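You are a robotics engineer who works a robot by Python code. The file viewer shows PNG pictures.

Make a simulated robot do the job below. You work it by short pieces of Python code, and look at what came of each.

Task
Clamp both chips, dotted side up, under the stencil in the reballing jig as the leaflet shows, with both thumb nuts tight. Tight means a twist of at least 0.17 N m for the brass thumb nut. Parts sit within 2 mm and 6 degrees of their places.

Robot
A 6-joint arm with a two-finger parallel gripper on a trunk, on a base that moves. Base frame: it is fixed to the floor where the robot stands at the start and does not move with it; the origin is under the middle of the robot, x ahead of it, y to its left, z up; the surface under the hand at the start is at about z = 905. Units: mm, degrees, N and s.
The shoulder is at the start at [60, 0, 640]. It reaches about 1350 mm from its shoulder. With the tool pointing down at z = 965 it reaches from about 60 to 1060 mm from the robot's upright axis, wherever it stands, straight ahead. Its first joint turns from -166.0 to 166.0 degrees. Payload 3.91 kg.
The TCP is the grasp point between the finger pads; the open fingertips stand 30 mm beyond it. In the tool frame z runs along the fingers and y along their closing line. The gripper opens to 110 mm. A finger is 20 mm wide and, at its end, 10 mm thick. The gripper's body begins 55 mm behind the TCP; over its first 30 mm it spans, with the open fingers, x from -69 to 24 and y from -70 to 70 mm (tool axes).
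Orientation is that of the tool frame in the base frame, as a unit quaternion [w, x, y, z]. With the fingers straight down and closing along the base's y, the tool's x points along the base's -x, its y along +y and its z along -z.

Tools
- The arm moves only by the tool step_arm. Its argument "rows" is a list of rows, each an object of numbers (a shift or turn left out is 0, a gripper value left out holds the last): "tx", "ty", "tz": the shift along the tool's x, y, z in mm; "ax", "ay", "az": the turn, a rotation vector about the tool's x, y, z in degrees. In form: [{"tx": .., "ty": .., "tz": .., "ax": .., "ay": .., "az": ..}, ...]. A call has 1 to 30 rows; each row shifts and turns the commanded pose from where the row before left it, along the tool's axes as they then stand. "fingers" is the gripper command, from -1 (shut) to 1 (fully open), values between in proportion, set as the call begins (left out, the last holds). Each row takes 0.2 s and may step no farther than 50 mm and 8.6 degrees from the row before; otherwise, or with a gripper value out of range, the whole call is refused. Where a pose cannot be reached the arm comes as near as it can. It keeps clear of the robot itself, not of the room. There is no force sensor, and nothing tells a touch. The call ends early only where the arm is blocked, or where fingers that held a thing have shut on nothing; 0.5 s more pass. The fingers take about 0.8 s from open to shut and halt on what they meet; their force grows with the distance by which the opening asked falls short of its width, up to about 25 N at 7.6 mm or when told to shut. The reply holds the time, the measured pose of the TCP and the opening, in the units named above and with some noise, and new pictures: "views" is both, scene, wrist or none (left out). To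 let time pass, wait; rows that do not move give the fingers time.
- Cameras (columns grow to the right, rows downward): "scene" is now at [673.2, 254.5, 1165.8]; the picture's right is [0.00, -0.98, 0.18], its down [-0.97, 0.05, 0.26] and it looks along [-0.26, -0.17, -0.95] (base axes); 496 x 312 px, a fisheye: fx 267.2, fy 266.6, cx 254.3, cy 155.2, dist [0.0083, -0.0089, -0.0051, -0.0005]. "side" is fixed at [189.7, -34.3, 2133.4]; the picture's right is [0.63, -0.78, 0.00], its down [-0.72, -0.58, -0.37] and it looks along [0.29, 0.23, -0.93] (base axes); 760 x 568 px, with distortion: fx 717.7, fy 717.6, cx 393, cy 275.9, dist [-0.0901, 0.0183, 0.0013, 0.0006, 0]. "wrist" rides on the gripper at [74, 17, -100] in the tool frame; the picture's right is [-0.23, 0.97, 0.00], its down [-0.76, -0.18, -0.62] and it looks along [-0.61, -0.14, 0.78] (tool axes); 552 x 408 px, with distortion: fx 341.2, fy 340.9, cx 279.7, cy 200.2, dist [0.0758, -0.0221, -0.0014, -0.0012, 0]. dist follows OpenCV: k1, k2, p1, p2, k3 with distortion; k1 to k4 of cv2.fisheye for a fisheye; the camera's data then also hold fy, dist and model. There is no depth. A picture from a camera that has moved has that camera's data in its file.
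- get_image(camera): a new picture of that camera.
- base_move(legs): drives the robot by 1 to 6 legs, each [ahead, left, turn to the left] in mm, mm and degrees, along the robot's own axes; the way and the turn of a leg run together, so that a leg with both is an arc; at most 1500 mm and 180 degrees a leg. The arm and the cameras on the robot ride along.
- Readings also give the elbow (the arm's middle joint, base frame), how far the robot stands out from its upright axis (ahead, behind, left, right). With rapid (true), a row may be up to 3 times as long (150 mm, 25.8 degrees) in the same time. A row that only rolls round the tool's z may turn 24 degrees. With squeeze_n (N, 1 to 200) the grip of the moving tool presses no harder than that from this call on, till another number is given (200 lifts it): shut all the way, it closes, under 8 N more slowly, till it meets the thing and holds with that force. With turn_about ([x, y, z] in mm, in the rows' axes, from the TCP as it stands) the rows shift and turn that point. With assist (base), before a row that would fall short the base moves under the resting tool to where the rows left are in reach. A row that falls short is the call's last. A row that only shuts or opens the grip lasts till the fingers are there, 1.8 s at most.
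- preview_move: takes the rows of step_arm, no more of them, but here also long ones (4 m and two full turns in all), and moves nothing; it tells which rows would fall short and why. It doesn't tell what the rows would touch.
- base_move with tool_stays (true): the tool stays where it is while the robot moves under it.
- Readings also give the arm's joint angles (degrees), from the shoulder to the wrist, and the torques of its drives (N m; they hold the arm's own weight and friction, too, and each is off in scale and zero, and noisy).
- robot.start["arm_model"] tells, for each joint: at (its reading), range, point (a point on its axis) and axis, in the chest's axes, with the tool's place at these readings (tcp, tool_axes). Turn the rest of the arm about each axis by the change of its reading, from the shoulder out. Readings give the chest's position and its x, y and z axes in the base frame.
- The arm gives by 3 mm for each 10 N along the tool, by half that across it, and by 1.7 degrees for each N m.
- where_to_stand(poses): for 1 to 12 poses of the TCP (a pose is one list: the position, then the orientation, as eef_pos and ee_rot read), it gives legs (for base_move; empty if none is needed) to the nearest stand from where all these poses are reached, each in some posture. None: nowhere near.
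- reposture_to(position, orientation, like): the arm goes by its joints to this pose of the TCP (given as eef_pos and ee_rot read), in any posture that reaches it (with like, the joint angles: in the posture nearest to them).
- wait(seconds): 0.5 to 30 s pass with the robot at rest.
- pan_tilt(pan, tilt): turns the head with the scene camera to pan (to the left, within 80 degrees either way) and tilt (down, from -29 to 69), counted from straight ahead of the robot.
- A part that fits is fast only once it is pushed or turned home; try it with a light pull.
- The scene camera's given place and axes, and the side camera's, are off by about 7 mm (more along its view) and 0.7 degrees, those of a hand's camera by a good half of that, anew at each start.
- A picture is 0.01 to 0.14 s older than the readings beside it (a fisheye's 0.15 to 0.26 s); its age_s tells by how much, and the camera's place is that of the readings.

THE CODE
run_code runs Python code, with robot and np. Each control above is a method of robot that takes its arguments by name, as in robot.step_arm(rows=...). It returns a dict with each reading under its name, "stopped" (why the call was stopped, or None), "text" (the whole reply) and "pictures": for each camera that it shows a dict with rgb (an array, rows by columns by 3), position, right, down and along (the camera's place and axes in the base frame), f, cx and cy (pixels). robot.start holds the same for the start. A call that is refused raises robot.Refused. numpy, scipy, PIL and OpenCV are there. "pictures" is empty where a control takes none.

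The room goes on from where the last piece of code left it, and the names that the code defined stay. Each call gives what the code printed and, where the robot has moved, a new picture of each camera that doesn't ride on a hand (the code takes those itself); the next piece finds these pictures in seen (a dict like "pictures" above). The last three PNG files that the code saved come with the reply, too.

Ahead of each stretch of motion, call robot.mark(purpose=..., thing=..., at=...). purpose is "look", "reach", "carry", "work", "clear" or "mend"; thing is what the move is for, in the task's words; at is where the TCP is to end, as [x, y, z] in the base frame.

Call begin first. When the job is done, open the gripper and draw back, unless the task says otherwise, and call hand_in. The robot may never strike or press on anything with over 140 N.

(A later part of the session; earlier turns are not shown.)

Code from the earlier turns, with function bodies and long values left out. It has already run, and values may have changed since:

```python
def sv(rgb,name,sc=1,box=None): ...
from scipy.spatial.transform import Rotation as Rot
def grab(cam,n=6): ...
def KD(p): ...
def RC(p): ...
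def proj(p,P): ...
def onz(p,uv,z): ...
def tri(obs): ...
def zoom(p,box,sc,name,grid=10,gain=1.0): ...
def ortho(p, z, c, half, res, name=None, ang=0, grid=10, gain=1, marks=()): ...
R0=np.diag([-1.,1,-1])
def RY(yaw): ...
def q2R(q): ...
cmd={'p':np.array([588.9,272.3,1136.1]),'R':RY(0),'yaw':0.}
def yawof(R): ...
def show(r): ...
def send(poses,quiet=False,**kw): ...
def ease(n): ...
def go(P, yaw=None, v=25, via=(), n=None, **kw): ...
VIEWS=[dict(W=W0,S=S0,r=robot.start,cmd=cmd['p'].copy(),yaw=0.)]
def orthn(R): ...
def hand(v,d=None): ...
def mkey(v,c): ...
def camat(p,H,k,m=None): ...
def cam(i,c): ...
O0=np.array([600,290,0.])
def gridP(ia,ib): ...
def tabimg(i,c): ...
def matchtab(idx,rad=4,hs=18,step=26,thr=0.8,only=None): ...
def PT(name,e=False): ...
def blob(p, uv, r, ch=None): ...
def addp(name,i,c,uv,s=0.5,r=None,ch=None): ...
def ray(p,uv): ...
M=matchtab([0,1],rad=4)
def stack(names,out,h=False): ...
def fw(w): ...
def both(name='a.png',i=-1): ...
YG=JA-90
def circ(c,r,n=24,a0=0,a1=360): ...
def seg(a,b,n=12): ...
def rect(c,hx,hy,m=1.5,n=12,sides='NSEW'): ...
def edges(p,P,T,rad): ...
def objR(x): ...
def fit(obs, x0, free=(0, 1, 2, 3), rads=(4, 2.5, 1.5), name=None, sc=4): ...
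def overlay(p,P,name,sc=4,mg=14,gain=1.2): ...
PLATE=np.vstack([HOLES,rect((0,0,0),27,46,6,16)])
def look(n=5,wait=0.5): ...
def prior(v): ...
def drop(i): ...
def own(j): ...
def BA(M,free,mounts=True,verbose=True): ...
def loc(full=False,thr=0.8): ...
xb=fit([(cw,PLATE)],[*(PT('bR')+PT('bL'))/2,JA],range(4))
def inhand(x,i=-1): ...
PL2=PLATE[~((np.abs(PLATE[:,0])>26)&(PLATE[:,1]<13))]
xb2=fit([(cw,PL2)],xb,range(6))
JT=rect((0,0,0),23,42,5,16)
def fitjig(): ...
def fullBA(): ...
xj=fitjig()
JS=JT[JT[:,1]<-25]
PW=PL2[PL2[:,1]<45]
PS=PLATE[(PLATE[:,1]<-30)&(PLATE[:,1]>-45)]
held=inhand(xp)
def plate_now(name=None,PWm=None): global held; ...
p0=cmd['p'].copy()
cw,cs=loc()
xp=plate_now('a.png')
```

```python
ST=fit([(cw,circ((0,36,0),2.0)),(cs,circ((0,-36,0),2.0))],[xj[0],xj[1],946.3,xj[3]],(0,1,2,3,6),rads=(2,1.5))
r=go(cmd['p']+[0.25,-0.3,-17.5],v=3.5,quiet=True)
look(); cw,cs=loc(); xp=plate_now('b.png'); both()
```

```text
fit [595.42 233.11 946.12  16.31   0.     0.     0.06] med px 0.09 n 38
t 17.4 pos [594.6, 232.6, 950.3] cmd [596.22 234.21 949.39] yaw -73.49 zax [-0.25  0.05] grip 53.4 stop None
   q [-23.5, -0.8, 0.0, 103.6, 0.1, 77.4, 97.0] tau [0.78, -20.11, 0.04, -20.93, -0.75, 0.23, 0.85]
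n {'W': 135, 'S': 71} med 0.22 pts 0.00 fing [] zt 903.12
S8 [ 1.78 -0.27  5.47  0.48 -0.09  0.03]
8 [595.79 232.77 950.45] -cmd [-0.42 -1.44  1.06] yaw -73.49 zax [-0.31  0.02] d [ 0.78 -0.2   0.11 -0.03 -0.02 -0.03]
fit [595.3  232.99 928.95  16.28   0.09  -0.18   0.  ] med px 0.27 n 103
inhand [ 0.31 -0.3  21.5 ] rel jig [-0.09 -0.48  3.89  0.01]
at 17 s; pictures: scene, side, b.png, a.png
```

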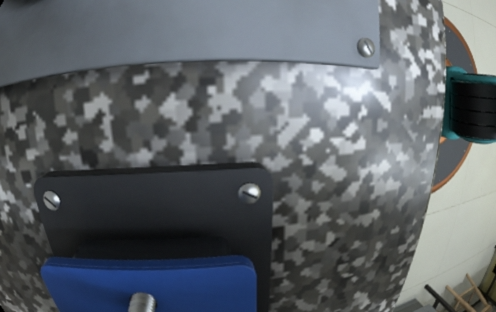

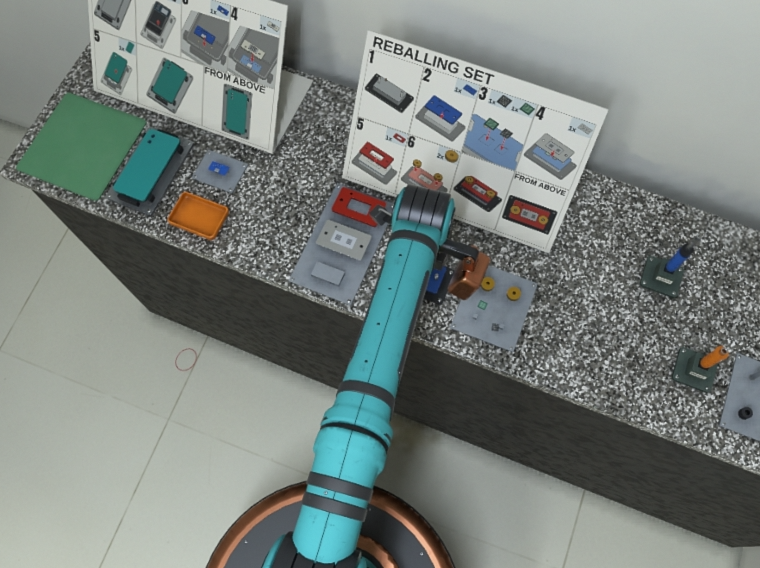

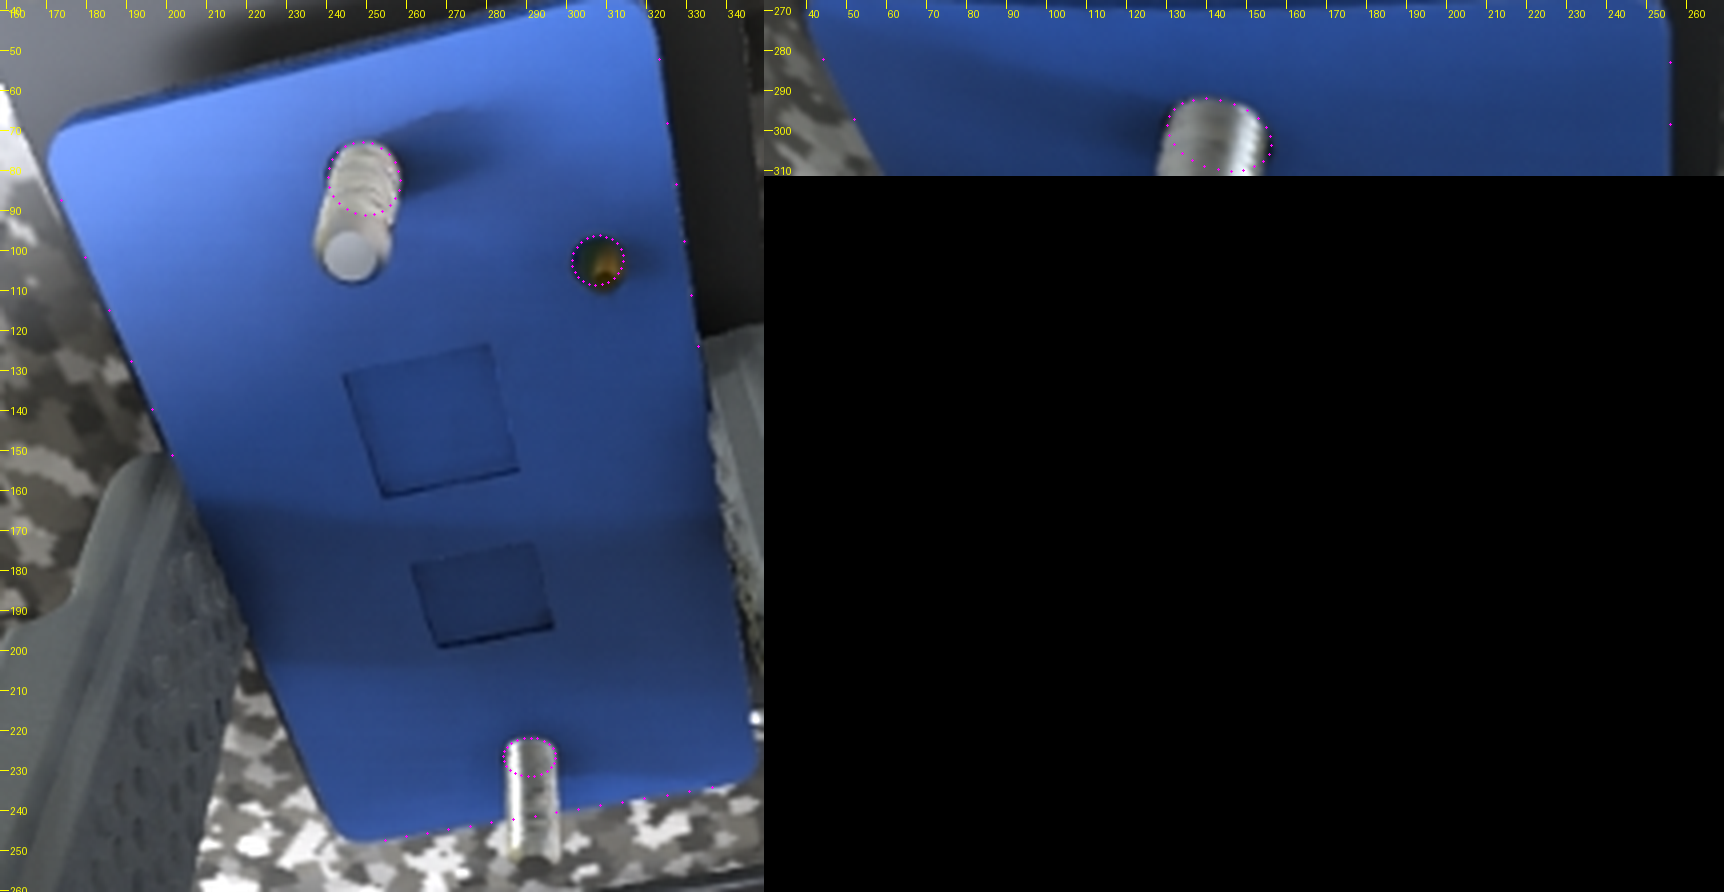

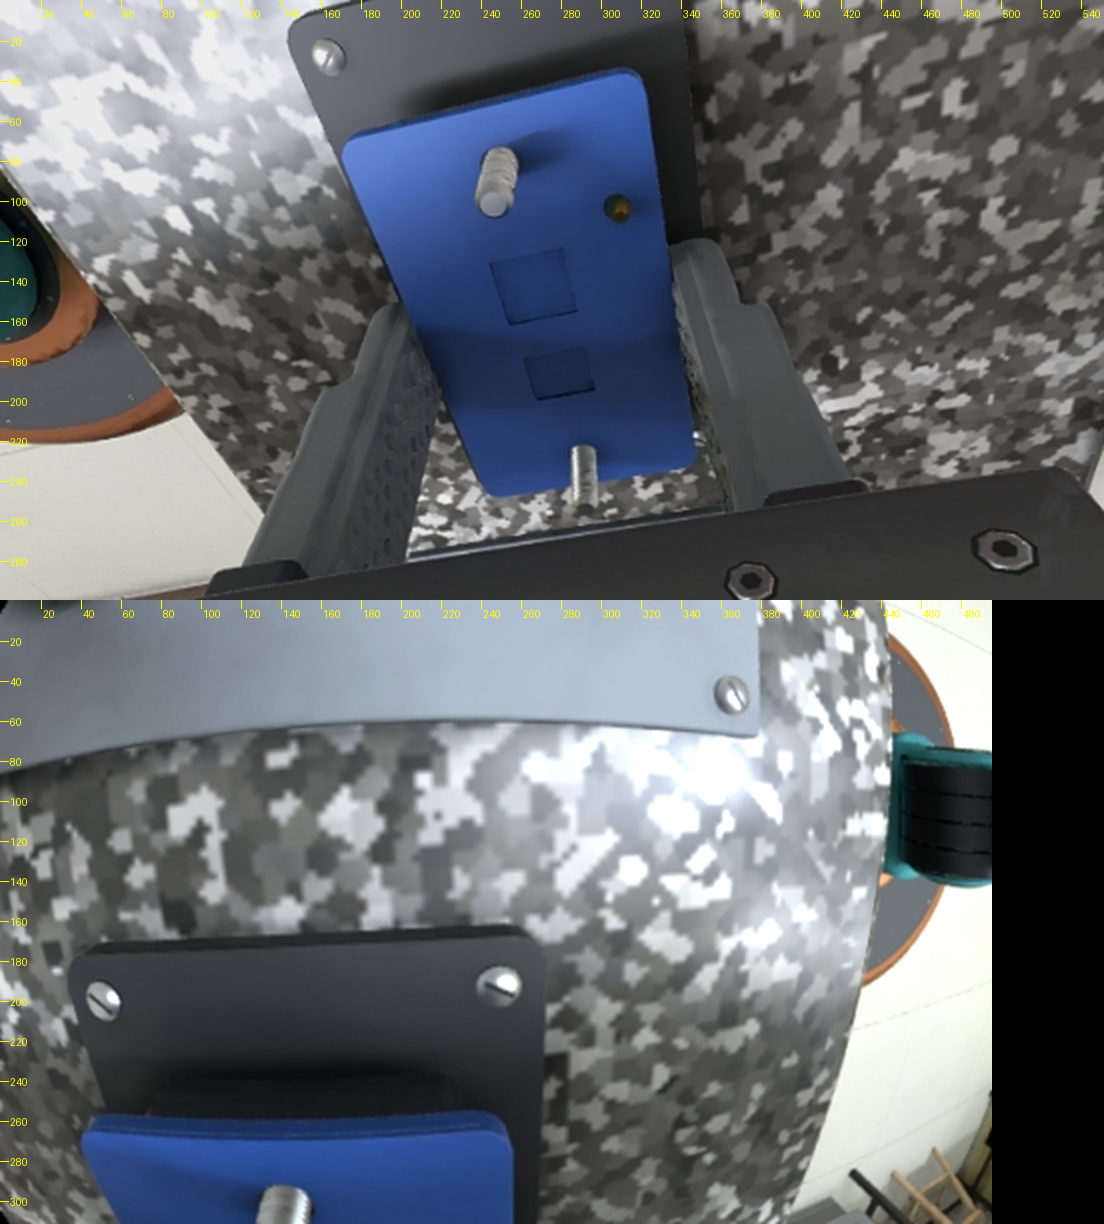

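```python
GREEN=rect((0,0,0),7,7,1.5,10); BLACK=rect((0,0,0),6.5,5.75,1.5,10)
xg=fit([(cam(0,'W'),GREEN),(cam(0,'S'),GREEN),(cam(1,'S'),GREEN)],[*PT('green'),10],(0,1,2,3,6),rads=(2.5,1.5))
robot.mark(purpose='clear',thing='blue nest plate',at=[float(a) for a in cmd['p']+[0,0,34]])
r=send([(cmd['p'],cmd['R'])],fingers=fw(62),quiet=True)
r=go(cmd['p']+[0,0,34],v=14)
tgt=np.array([xg[0]+.5+0.3,xg[1]+1.2-1.5,xg[2]+30+16])
robot.mark(purpose='reach',thing='green chip',at=[float(tgt[0]),float(tgt[1]),936.])
r=go(tgt,xg[3]-90-0.15,v=20,via=[tgt+[0,0,40]],fingers=fw(20),quiet=True)
look(); cw,cs=loc(); both()
xg2=fit([(cw,GREEN)],xg,(0,1,3,6),rads=(2.5,1.5),name='b.png',sc=10)
```

```text
fit [623.94 106.41 908.08  10.36   0.     0.     0.36] med px 0.13 n 119
t 19.1 pos [594.8, 233.4, 984.2] cmd [596.22 234.21 983.39] yaw -73.58 zax [0. 0.] grip 62.5 stop None
   q [-23.6, -1.3, 0.0, 100.5, 0.0, 80.5, 97.1] tau [-0.29, -20.74, -0.14, -21.32, -0.18, 0.26, 0.73]
t 21.7 pos [624.3, 104.6, 955.4] cmd [624.74 106.11 954.08] yaw -80.02 zax [ 0.09 -0.07] grip 20.5 stop None
   q [-10.6, -2.0, 0.0, 104.2, -0.1, 77.6, 90.6] tau [-0.69, -19.67, -0.53, -21.02, -0.24, 0.2, 0.71]
n {'W': 76, 'S': 14} med 0.44 pts 0.00 fing [] zt 903.12
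S9 [ 1.76 -0.27  5.38  0.41 -0.05  0.13]
9 [624.81 104.71 956.09] -cmd [ 0.07 -1.4   2.01] yaw -79.94 zax [0.08 0.04] d [ 0.21  0.5  -0.    0.04 -0.08 -0.  ]
fit [623.79 106.47 908.08  10.45   0.     0.     0.09] med px 0.20 n 40
at 22 s; pictures: scene, side, a.png, b.png
```

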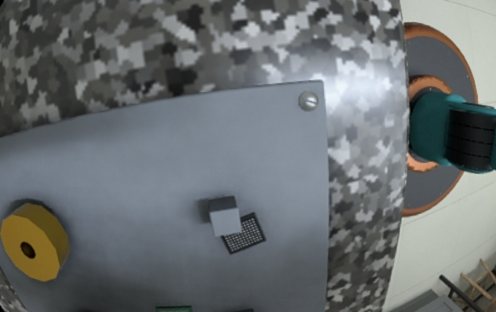

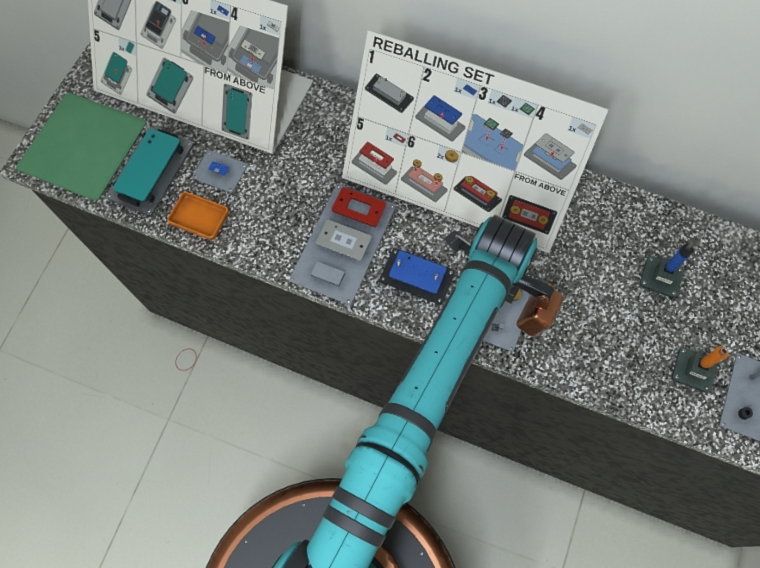

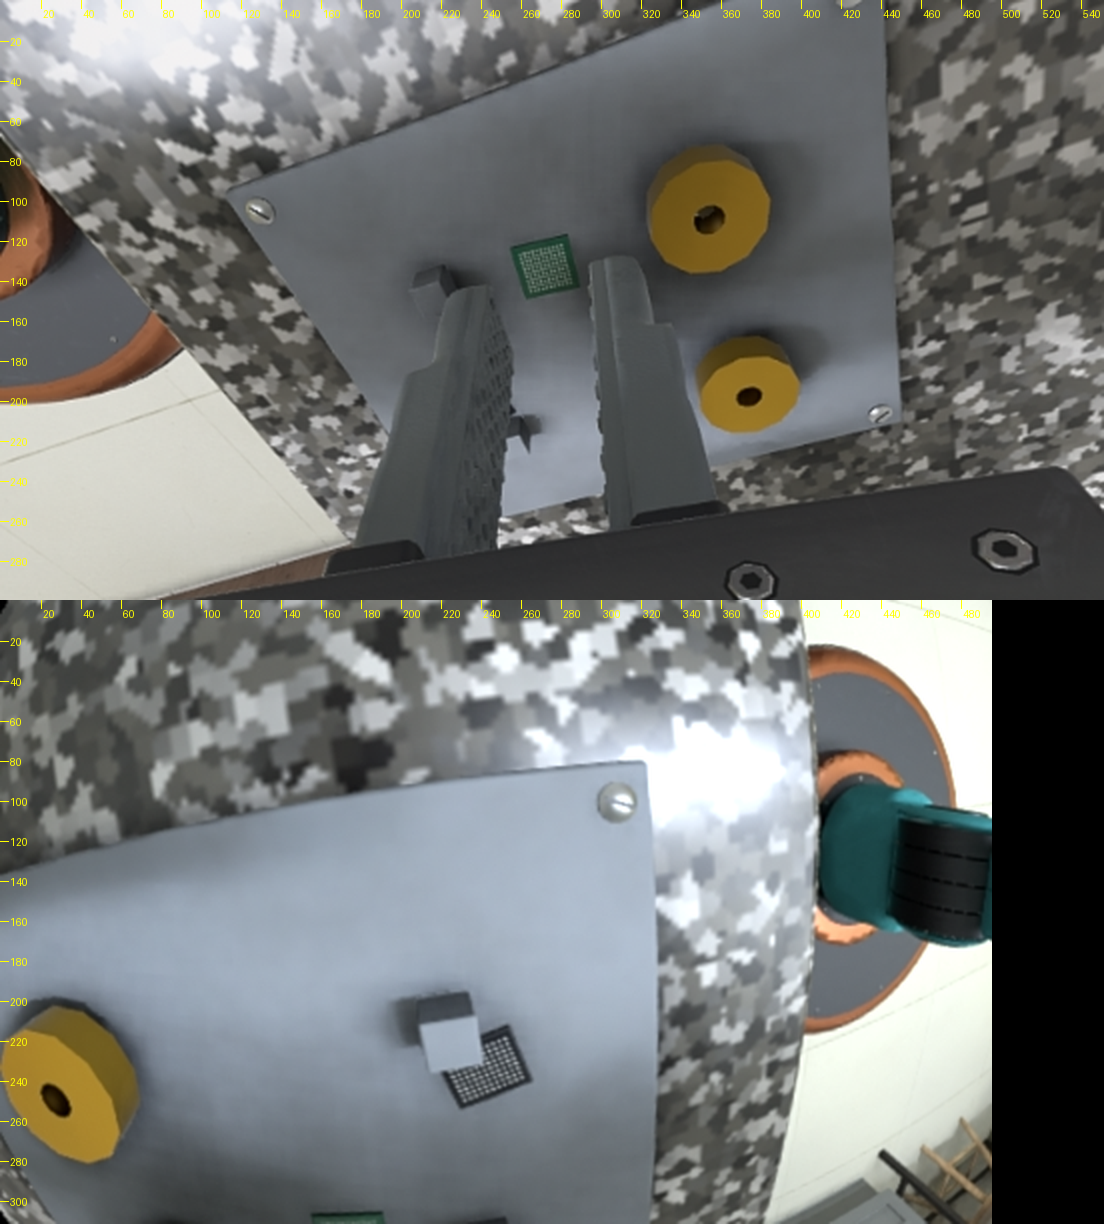

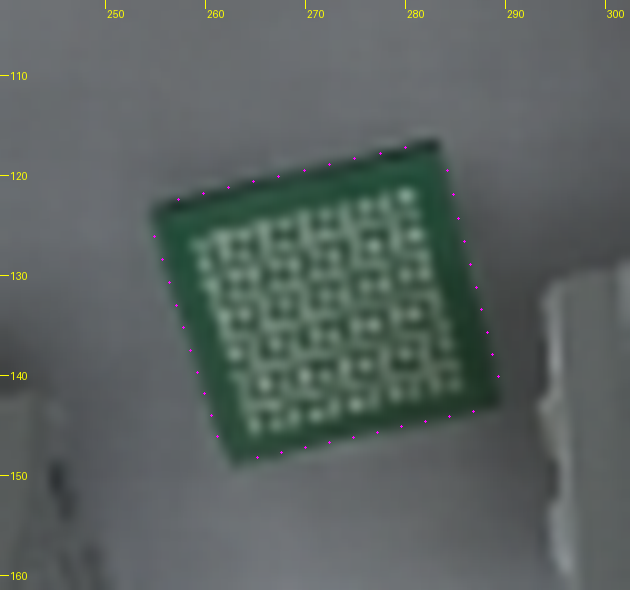

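```python
fullBA(); cw,cs=cam(9,'W'),cam(9,'S'); REFS=[0,1,5,9]
zoom(cs,(140,185,275,312),9,'a.png',10,gain=1.4)
# tray edges seen from inside (top edges)
tc=np.array([637.,88.9,906])
for z in(905,906,907):
    print(z,[ (onz(p,uv,z)-O0)@np.c_[RY(16.3)@R0][:,:2] for p,uv in[(cs,(323,80)),(cam(0,'W'),(14,97)),(cw,(112,94)),(cam(0,'S'),(319.5,195))]])
zoom(cw,(195,105,330,230),9,'b.png',10,gain=1.5);
```

```text
n {'W': 76, 'S': 14} med 0.23 pts 0.19 fing [ 0.29 -0.01  1.09  0.83 -0.73 -0.03 -0.05  0.17 -0.3  -0.03] zt 903.20
W [ 2.62  3.24 -0.55 -0.07 -0.04  0.02]
S [ 1.67 -3.31  5.18  0.44 -0.14  0.13]
S1 [ 2.08 -3.47  5.29  0.44 -0.17  0.14]
S3 [ 2.15 -0.45  5.18  0.48 -0.15  0.17]
S4 [ 2.12 -0.41  5.12  0.49 -0.1   0.16]
S5 [ 1.9  -0.43  5.35  0.47 -0.08  0.1 ]
S6 [ 1.93 -0.42  5.35  0.47 -0.09  0.1 ]
S7 [ 1.93 -0.39  5.35  0.48 -0.09  0.1 ]
S8 [ 1.91 -0.39  5.39  0.46 -0.1   0.1 ]
S9 [ 1.9  -0.36  5.31  0.41 -0.06  0.21]
0 [ 589.    272.19 1136.26] -cmd [ 0.1  -0.11  0.16] yaw 0.09 zax [-0.1  -0.06] d [-0.46 -0.27  0.22 -0.   -0.    0.04]
1 [ 499.63  366.05 1031.42] -cmd [ 0.63 -0.95  1.42] yaw 16.89 zax [0.06 0.07] d [-0.11 -0.71  0.23  0.03  0.07  0.01]
3 [495.02 361.85 959.28] -cmd [ 0.22 -1.45  1.28] yaw -73.55 zax [-0.09  0.13] d [-0.21  0.26 -0.29 -0.03 -0.07 -0.01]
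4 [495.64 362.87 942.11] -cmd [ 0.81 -0.91  0.72] yaw -73.51 zax [-0.33 -0.01] d [-0.07 -0.02 -0.16  0.02  0.11 -0.02]
5 [594.27 232.44 977.03] -cmd [-1.   -2.05  1.33] yaw -73.56 zax [-0.26 -0.02] d [-0.05  0.34  0.06 -0.02  0.05 -0.03]
6 [596.08 233.83 973.16] -cmd [-0.44 -1.34  1.77] yaw -73.56 zax [-0.26 -0.02] d [ 0.1   0.12  0.09 -0.02  0.01 -0.01]
7 [595.26 233.55 967.97] -cmd [-0.71 -0.96  1.08] yaw -73.56 zax [-0.26 -0.  ] d [ 0.62  0.3  -0.2  -0.01 -0.01 -0.05]
8 [595.47 232.62 950.45] -cmd [-0.74 -1.6   1.06] yaw -73.49 zax [-0.33  0.02] d [ 0.46 -0.36  0.11 -0.03 -0.   -0.02]
9 [624.31 104.54 956.08] -cmd [-0.43 -1.57  1.99] yaw -79.93 zax [0.07 0.04] d [-0.29  0.33 -0.02  0.05 -0.06  0.01]
905 [array([ -91.62, -262.88]), array([ -91.01, -264.43]), array([ -90.67, -142.81]), array([ -92.63, -142.32])]
906 [array([ -91.15, -262.9 ]), array([ -90.99, -263.55]), array([ -90.08, -142.6 ]), array([ -92.04, -141.99])]
907 [array([ -90.69, -262.93]), array([ -90.96, -262.68]), array([ -89.48, -142.39]), array([ -91.45, -141.66])]
at 22 s; pictures: a.png, b.png
```

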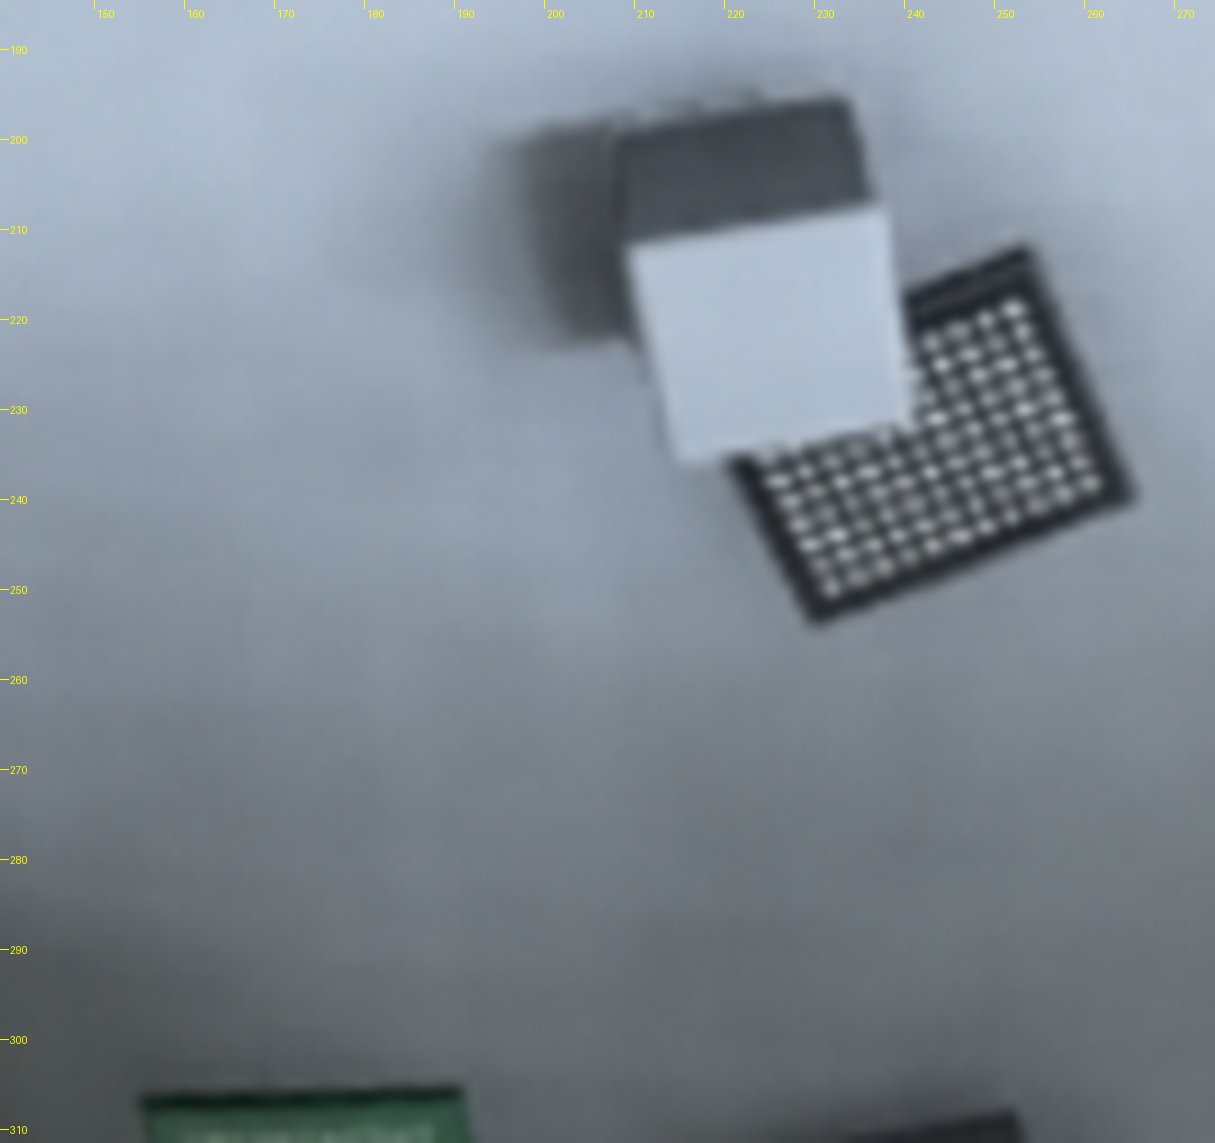

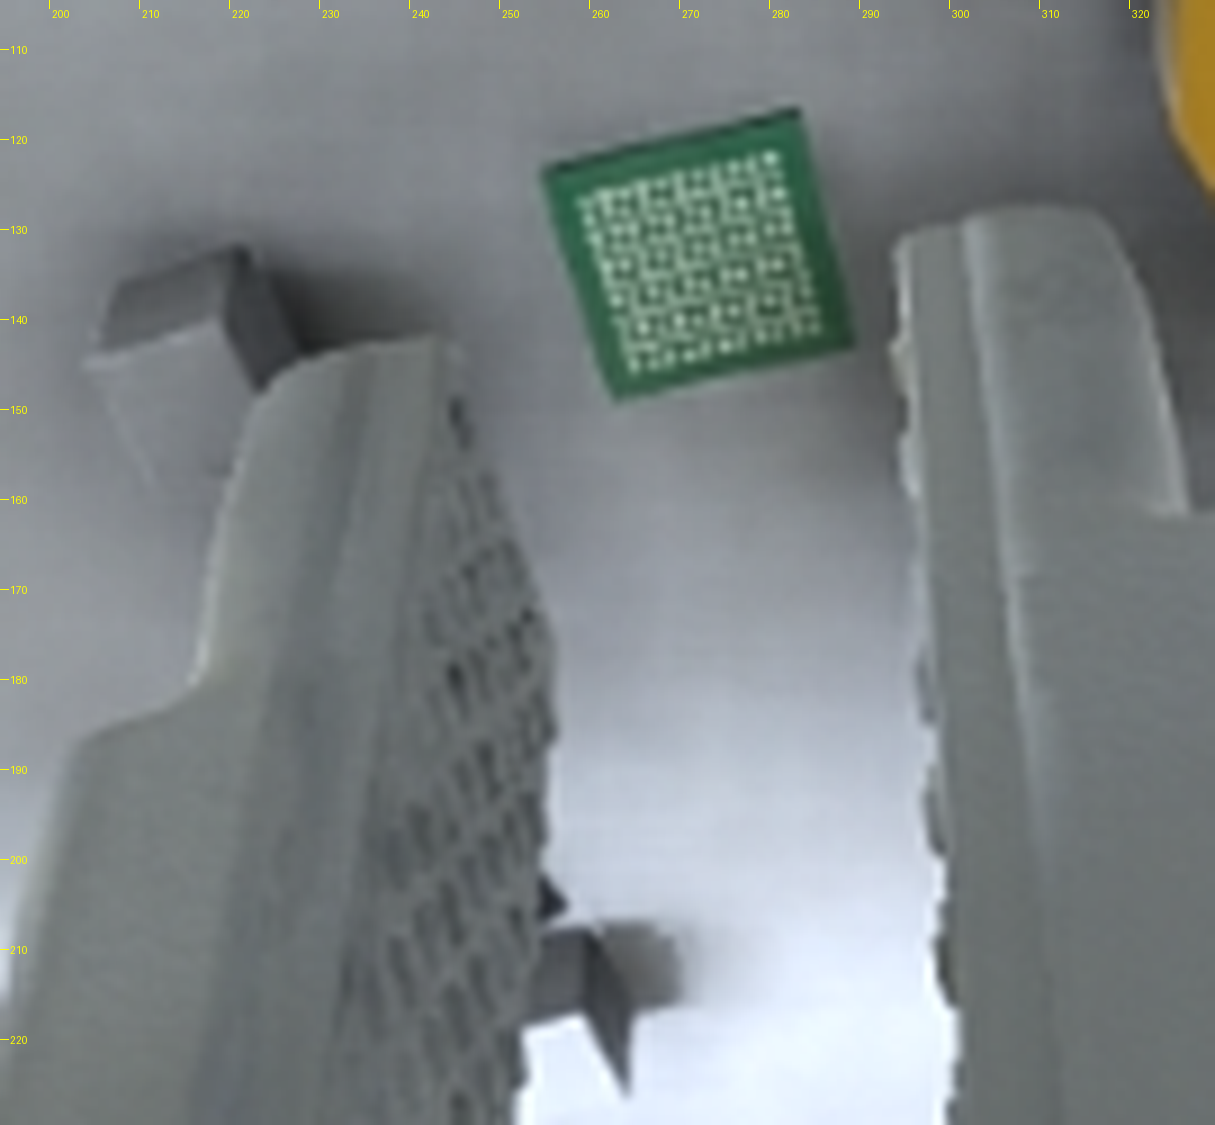

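```python
def chip(hx,hy,low='',th=1.2,sides='NSEW',n=10):
    return np.vstack([rect((0,0,-th if s in low else 0),hx,hy,1.5,n,s) for s in sides])
for th in(1.0,1.2,1.5):
    xg=fit([(cw,chip(7,7,'WN',th)),(cs,chip(7,7,'E',th,'E'))],xg2,(0,1,2,3,6),rads=(2.5,1.5))
print(tri([(cw,(289.5,143)),(cs,(155,308))]),tri([(cw,(262.5,149.5)),(cs,(191.3,306.8))]))
print('post top',tri([(cw,(264.5,227)),(cs,(209.3,211.5))]),tri([(cw,(259.3,217)),(cs,(214.5,236))]))
PTOP=tri([(cw,(259.3,217)),(cs,(214.5,236))])[0]; post2=onz(cs,[(209.3,211.5),(214.5,236),(241.3,231.8),(237.5,207.4)],PTOP[2]); print(post2)
for z in(906,906.5,907,907.5): print(z,proj(cs,[*post2[3,:2],z]),proj(cw,[*post2[1,:2],z]))
xk=fit([(cs,chip(6.5,5.75,'E',1.0,'WS')),(cs,chip(6.5,5.75,'E',1.0,'E')[:3]),(cs,chip(6.5,5.75,'E',1.0,'N')[5:]),(cam(0,'W'),chip(6.5,5.75,'W',1.0,'NSW'))],[603.8,63.5,907.5,30],(0,1,2,3),name='a.png',sc=10)
post1=onz(cw,[(219,139.3),(203.5,143.8)],PTOP[2])
P,R=hand(VIEWS[9]); print('post1 in tool',(post1-P)@R,'chip',(xg[:3]-P)@R)
print('post2 in black frame',(post2-xk[:3])@objR(xk))
print(proj(cw,P+np.array([[10,10.25,30],[10,-10.25,30],[-10,-10.25,30]])@R.T))
```

```text
fit [623.28 106.23 908.37  10.45   0.     0.    -0.04] med px 0.07 n 50
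fit [623.29 106.25 908.51  10.49   0.     0.    -0.07] med px 0.05 n 50
fit [623.3  106.3  908.73  10.5    0.     0.    -0.13] med px 0.07 n 50
(array([631.41, 100.78, 908.39]), [array([0.3, 0. ]), array([0.3, 0. ])]) (array([617.73,  98.  , 908.5 ]), [array([-0.1,  0. ]), array([-0.1, -0. ])])
post top (array([615.15,  52.52, 915.91]), [array([-0.,  0.]), array([-0.1, -0. ])]) (array([612.92,  60.17, 915.92]), [array([-0.1,  0. ]), array([-0.1, -0. ])])
[[615.14  52.52 915.92]
 [612.89  60.17 915.92]
 [605.47  58.16 915.92]
 [607.67  50.55 915.92]]
906 [233.46 193.32] [259.97 205.52]
906.5 [233.64 193.96] [259.93 206.08]
907 [233.83 194.6 ] [259.89 206.64]
907.5 [234.01 195.25] [259.86 207.2 ]
fit [603.47  63.56 908.21  29.63   0.     0.     0.  ] med px 0.08 n 58
post1 in tool [[  8.49 -24.28  40.13]
 [  7.89 -32.03  40.11]] chip [ 1.88 -0.75 47.35]
post2 in black frame [[  4.68 -15.37   7.71]
 [  6.51  -7.6    7.71]
 [ -0.93  -5.68   7.71]
 [ -2.78 -13.39   7.71]]
[[292.52 131.1 ]
 [245.73 141.1 ]
 [258.3  178.41]]
at 22 s; pictures: a.png
```

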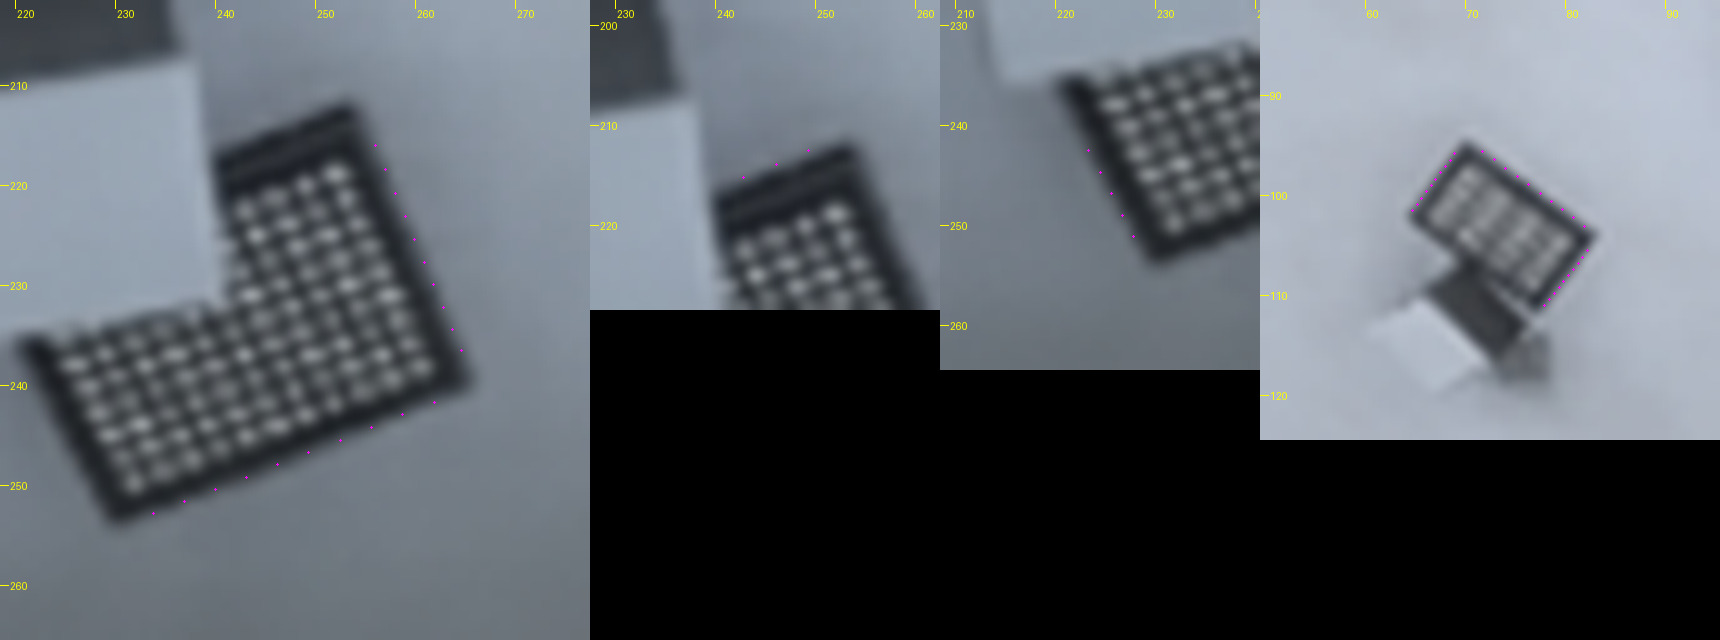

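```python
r=go(cmd['p']+cmd['R']@[0,-0.6,19.0],v=5)
look(); cw,cs=loc()
xg2=fit([(cw,chip(7,7,'WN',1.2))],xg,(0,1,3),rads=(2.5,1.5),name='b.png',sc=10)
P,R=hand(VIEWS[-1]); print('chip',(xg2[:3]-P)@R,'tip z',P[2]-30)
```

```text
t 22.8 pos [625.0, 102.9, 939.7] cmd [624.15 106.   935.08] yaw -80.02 zax [0. 0.] grip 20.2 stop None
   q [-10.5, -1.7, 0.0, 105.8, 0.0, 75.8, 90.5] tau [-0.4, -15.39, -0.31, -16.05, -0.22, 0.44, 0.85]
t 23.3 pos [625.1, 102.9, 939.7] cmd [624.15 106.   935.08] yaw -80.02 zax [0. 0.] grip 20.6 stop None
   q [-10.5, -1.7, 0.0, 105.7, 0.0, 75.8, 90.5] tau [-0.48, -14.81, 0.13, -16.54, -0.28, 0.21, 0.76]
n {'W': 37, 'S': 27} med 0.34 pts 0.00 fing [] zt 903.20
S10 [ 1.99 -0.28  5.31  0.43 -0.09  0.21]
10 [624.19 103.82 939.39] -cmd [ 0.04 -2.18  4.31] yaw -79.92 zax [0.06 0.1 ] d [-0.78  0.26  0.09  0.08 -0.05  0.04]
fit [623.51 106.4  908.73  11.14   0.     0.    -0.13] med px 0.18 n 37
chip [ 2.62 -0.26 30.66] tip z 909.3898031782425
at 23 s; pictures: scene, side, b.png
```

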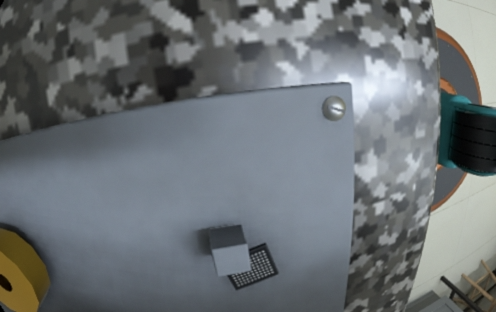

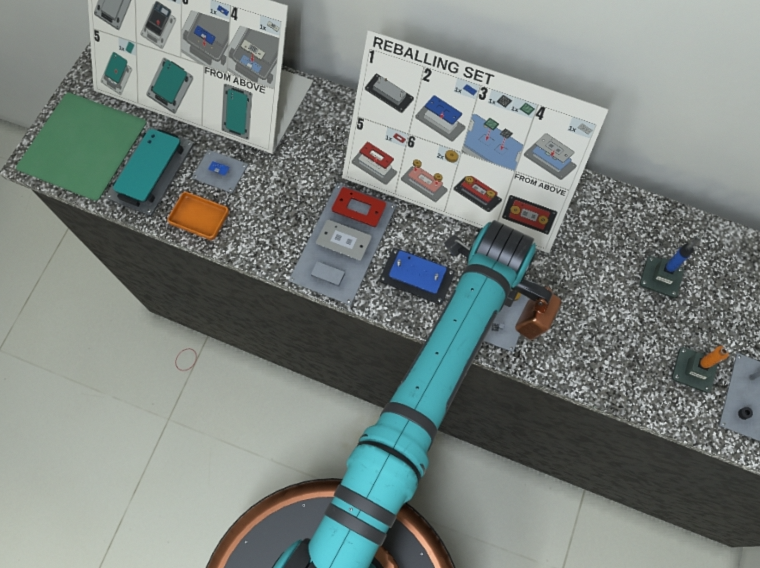

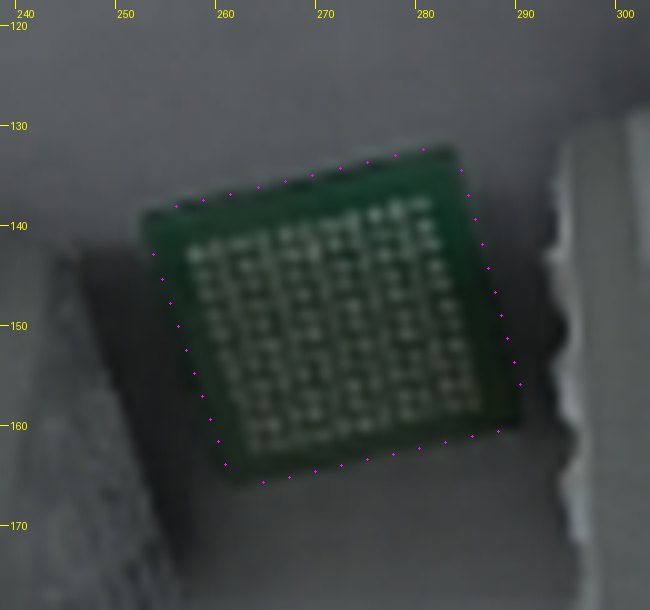

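```python
TIP=32.2
r=send([(cmd['p']+[0,0,1.8],cmd['R'])],fingers=-1,squeeze_n=10)
look(); cw,cs=loc()
xg2=fit([(cw,chip(7,7,'WN',1.2,'SEW'))],xg2*[1,1,0,1,1,1,0]+[0,0,908.4,0,0,0,0],(0,1,3),rads=(2.5,1.5),name='b.png',sc=10)
P,R=hand(VIEWS[-1]); print('chip',(xg2[:3]-P)@R,'tip z',P[2]-TIP)
zoom(cw,(230,110,320,190),10,'a.png',10,gain=2);
```

```text
t 24.2 pos [624.6, 102.8, 939.7] cmd [624.15 106.   936.88] yaw -80.02 zax [0. 0.] grip 13.7 stop None
   q [-10.5, -1.8, 0.0, 105.8, 0.0, 75.8, 90.5] tau [-0.57, -17.13, -0.16, -18.95, -0.2, 0.14, 0.77]
t 24.7 pos [624.6, 102.8, 939.7] cmd [624.15 106.   936.88] yaw -80.02 zax [0. 0.] grip 13.7 stop None
   q [-10.5, -1.8, 0.0, 105.8, 0.0, 75.8, 90.5] tau [-0.6, -17.34, 0.27, -18.71, -0.17, 0.14, 0.78]
n {'W': 48, 'S': 27} med 0.35 pts 0.00 fing [] zt 903.20
S11 [ 1.99 -0.28  5.32  0.43 -0.09  0.21]
11 [623.71 103.77 939.4 ] -cmd [-0.43 -2.23  2.52] yaw -79.93 zax [0.05 0.09] d [-0.79  0.27  0.1   0.07 -0.04  0.04]
fit [622.89 106.08 908.4    9.97   0.     0.     0.  ] med px 0.15 n 30
chip [ 2.37 -0.44 31.  ] tip z 907.1991165366965
at 25 s; pictures: scene, side, b.png, a.png
```

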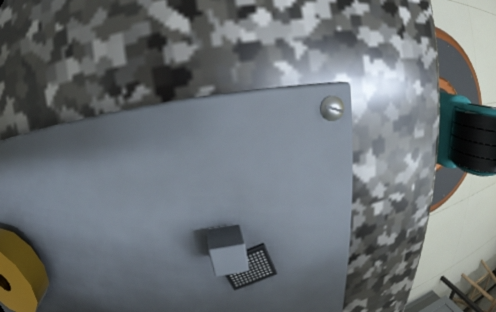

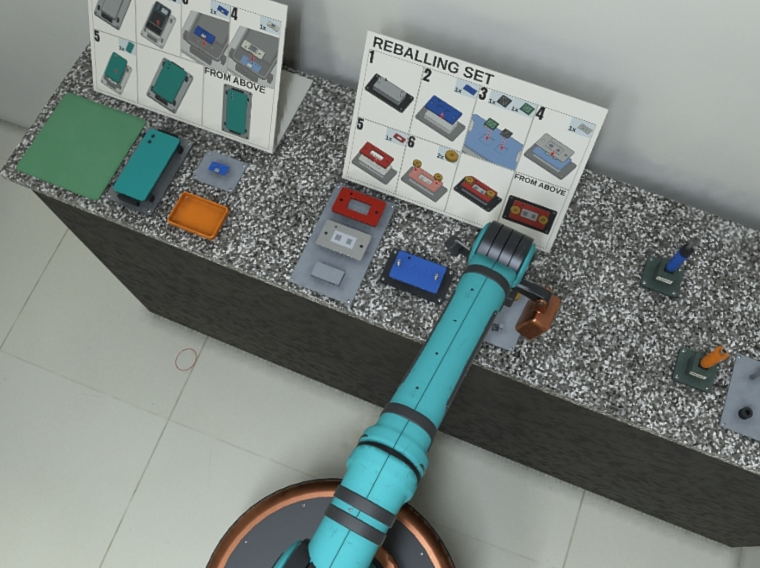

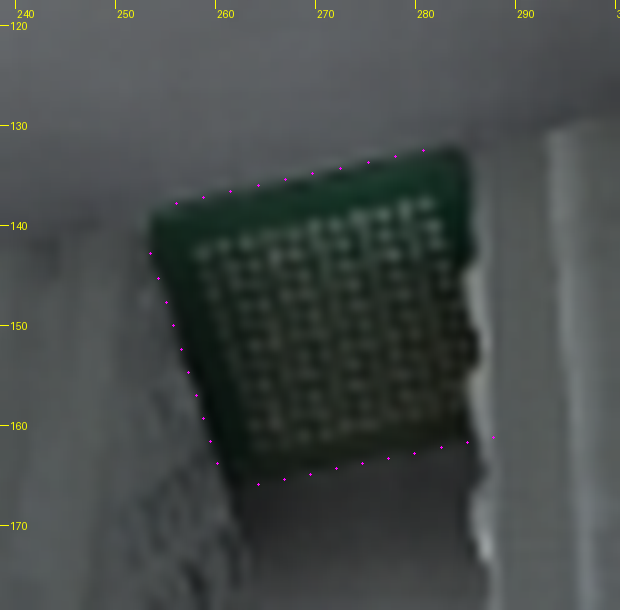

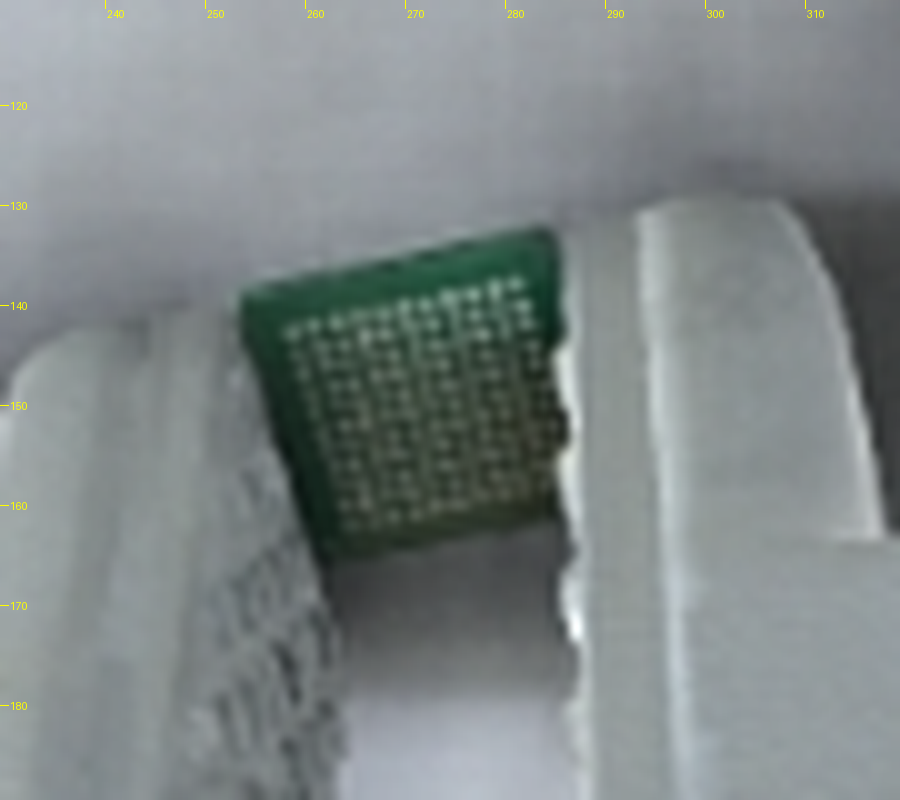

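```python
def path(P,yaw=None,up=40,down=None,v=18,top=None,**kw):
    # rise, cross and sink on one rounded path
    P=np.array(P,float); p0=cmd['p'].copy(); a=np.r_[p0[:2],top]; b=np.r_[P[:2],top]
    return go(P,yaw,v=v,via=[a,a,b,b],**kw)
PN=np.vstack([rect((0,0,0),27,46,6,20,'NS'),rect((0,0,0),27,46,6,12,'E'),rect((0,0,-4),27,46,6,12,'W')])
xn=fit([(cam(8,'W'),PN)],[595,232.85,929,16.28],(0,1,3))
pk=xn[:3]+objR(xn)@[0,11,0]; OFF=np.array([-0.7,-1.5,1.3])
tgt=pk-RY(YG)@[2.3,-.33,TIP+7]-OFF; print(tgt)
robot.mark(purpose='carry',thing='green chip',at=[float(a) for a in tgt-[0,0,7]])
r=path(tgt,YG,top=1015,quiet=True)
look(); cw,cs=loc(); both()
zoom(cw,(215,70,335,200),8,'b.png',10,gain=1.8);
```

```text
fit [595.38 231.89 929.    16.35   0.     0.     0.  ] med px 0.20 n 57
[593.95 241.82 966.9 ]
t 28.5 pos [593.4, 240.2, 965.9] cmd [593.95 241.82 966.9 ] yaw -73.74 zax [0.07 0.09] grip 13.7 stop None
   q [-24.3, -1.0, 0.0, 102.0, -0.1, 78.7, 98.2] tau [-0.72, -20.71, -0.08, -20.91, -0.21, 0.26, 0.74]
n {'W': 232, 'S': 110} med 0.28 pts 0.00 fing [] zt 903.20
S12 [ 1.94 -0.4   5.35  0.47 -0.09  0.11]
12 [593.89 240.21 967.78] -cmd [-0.06 -1.61  0.88] yaw -73.84 zax [0.15 0.03] d [ 0.15  0.15  0.58 -0.   -0.04 -0.06]
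at 29 s; pictures: scene, side, a.png, b.png
```

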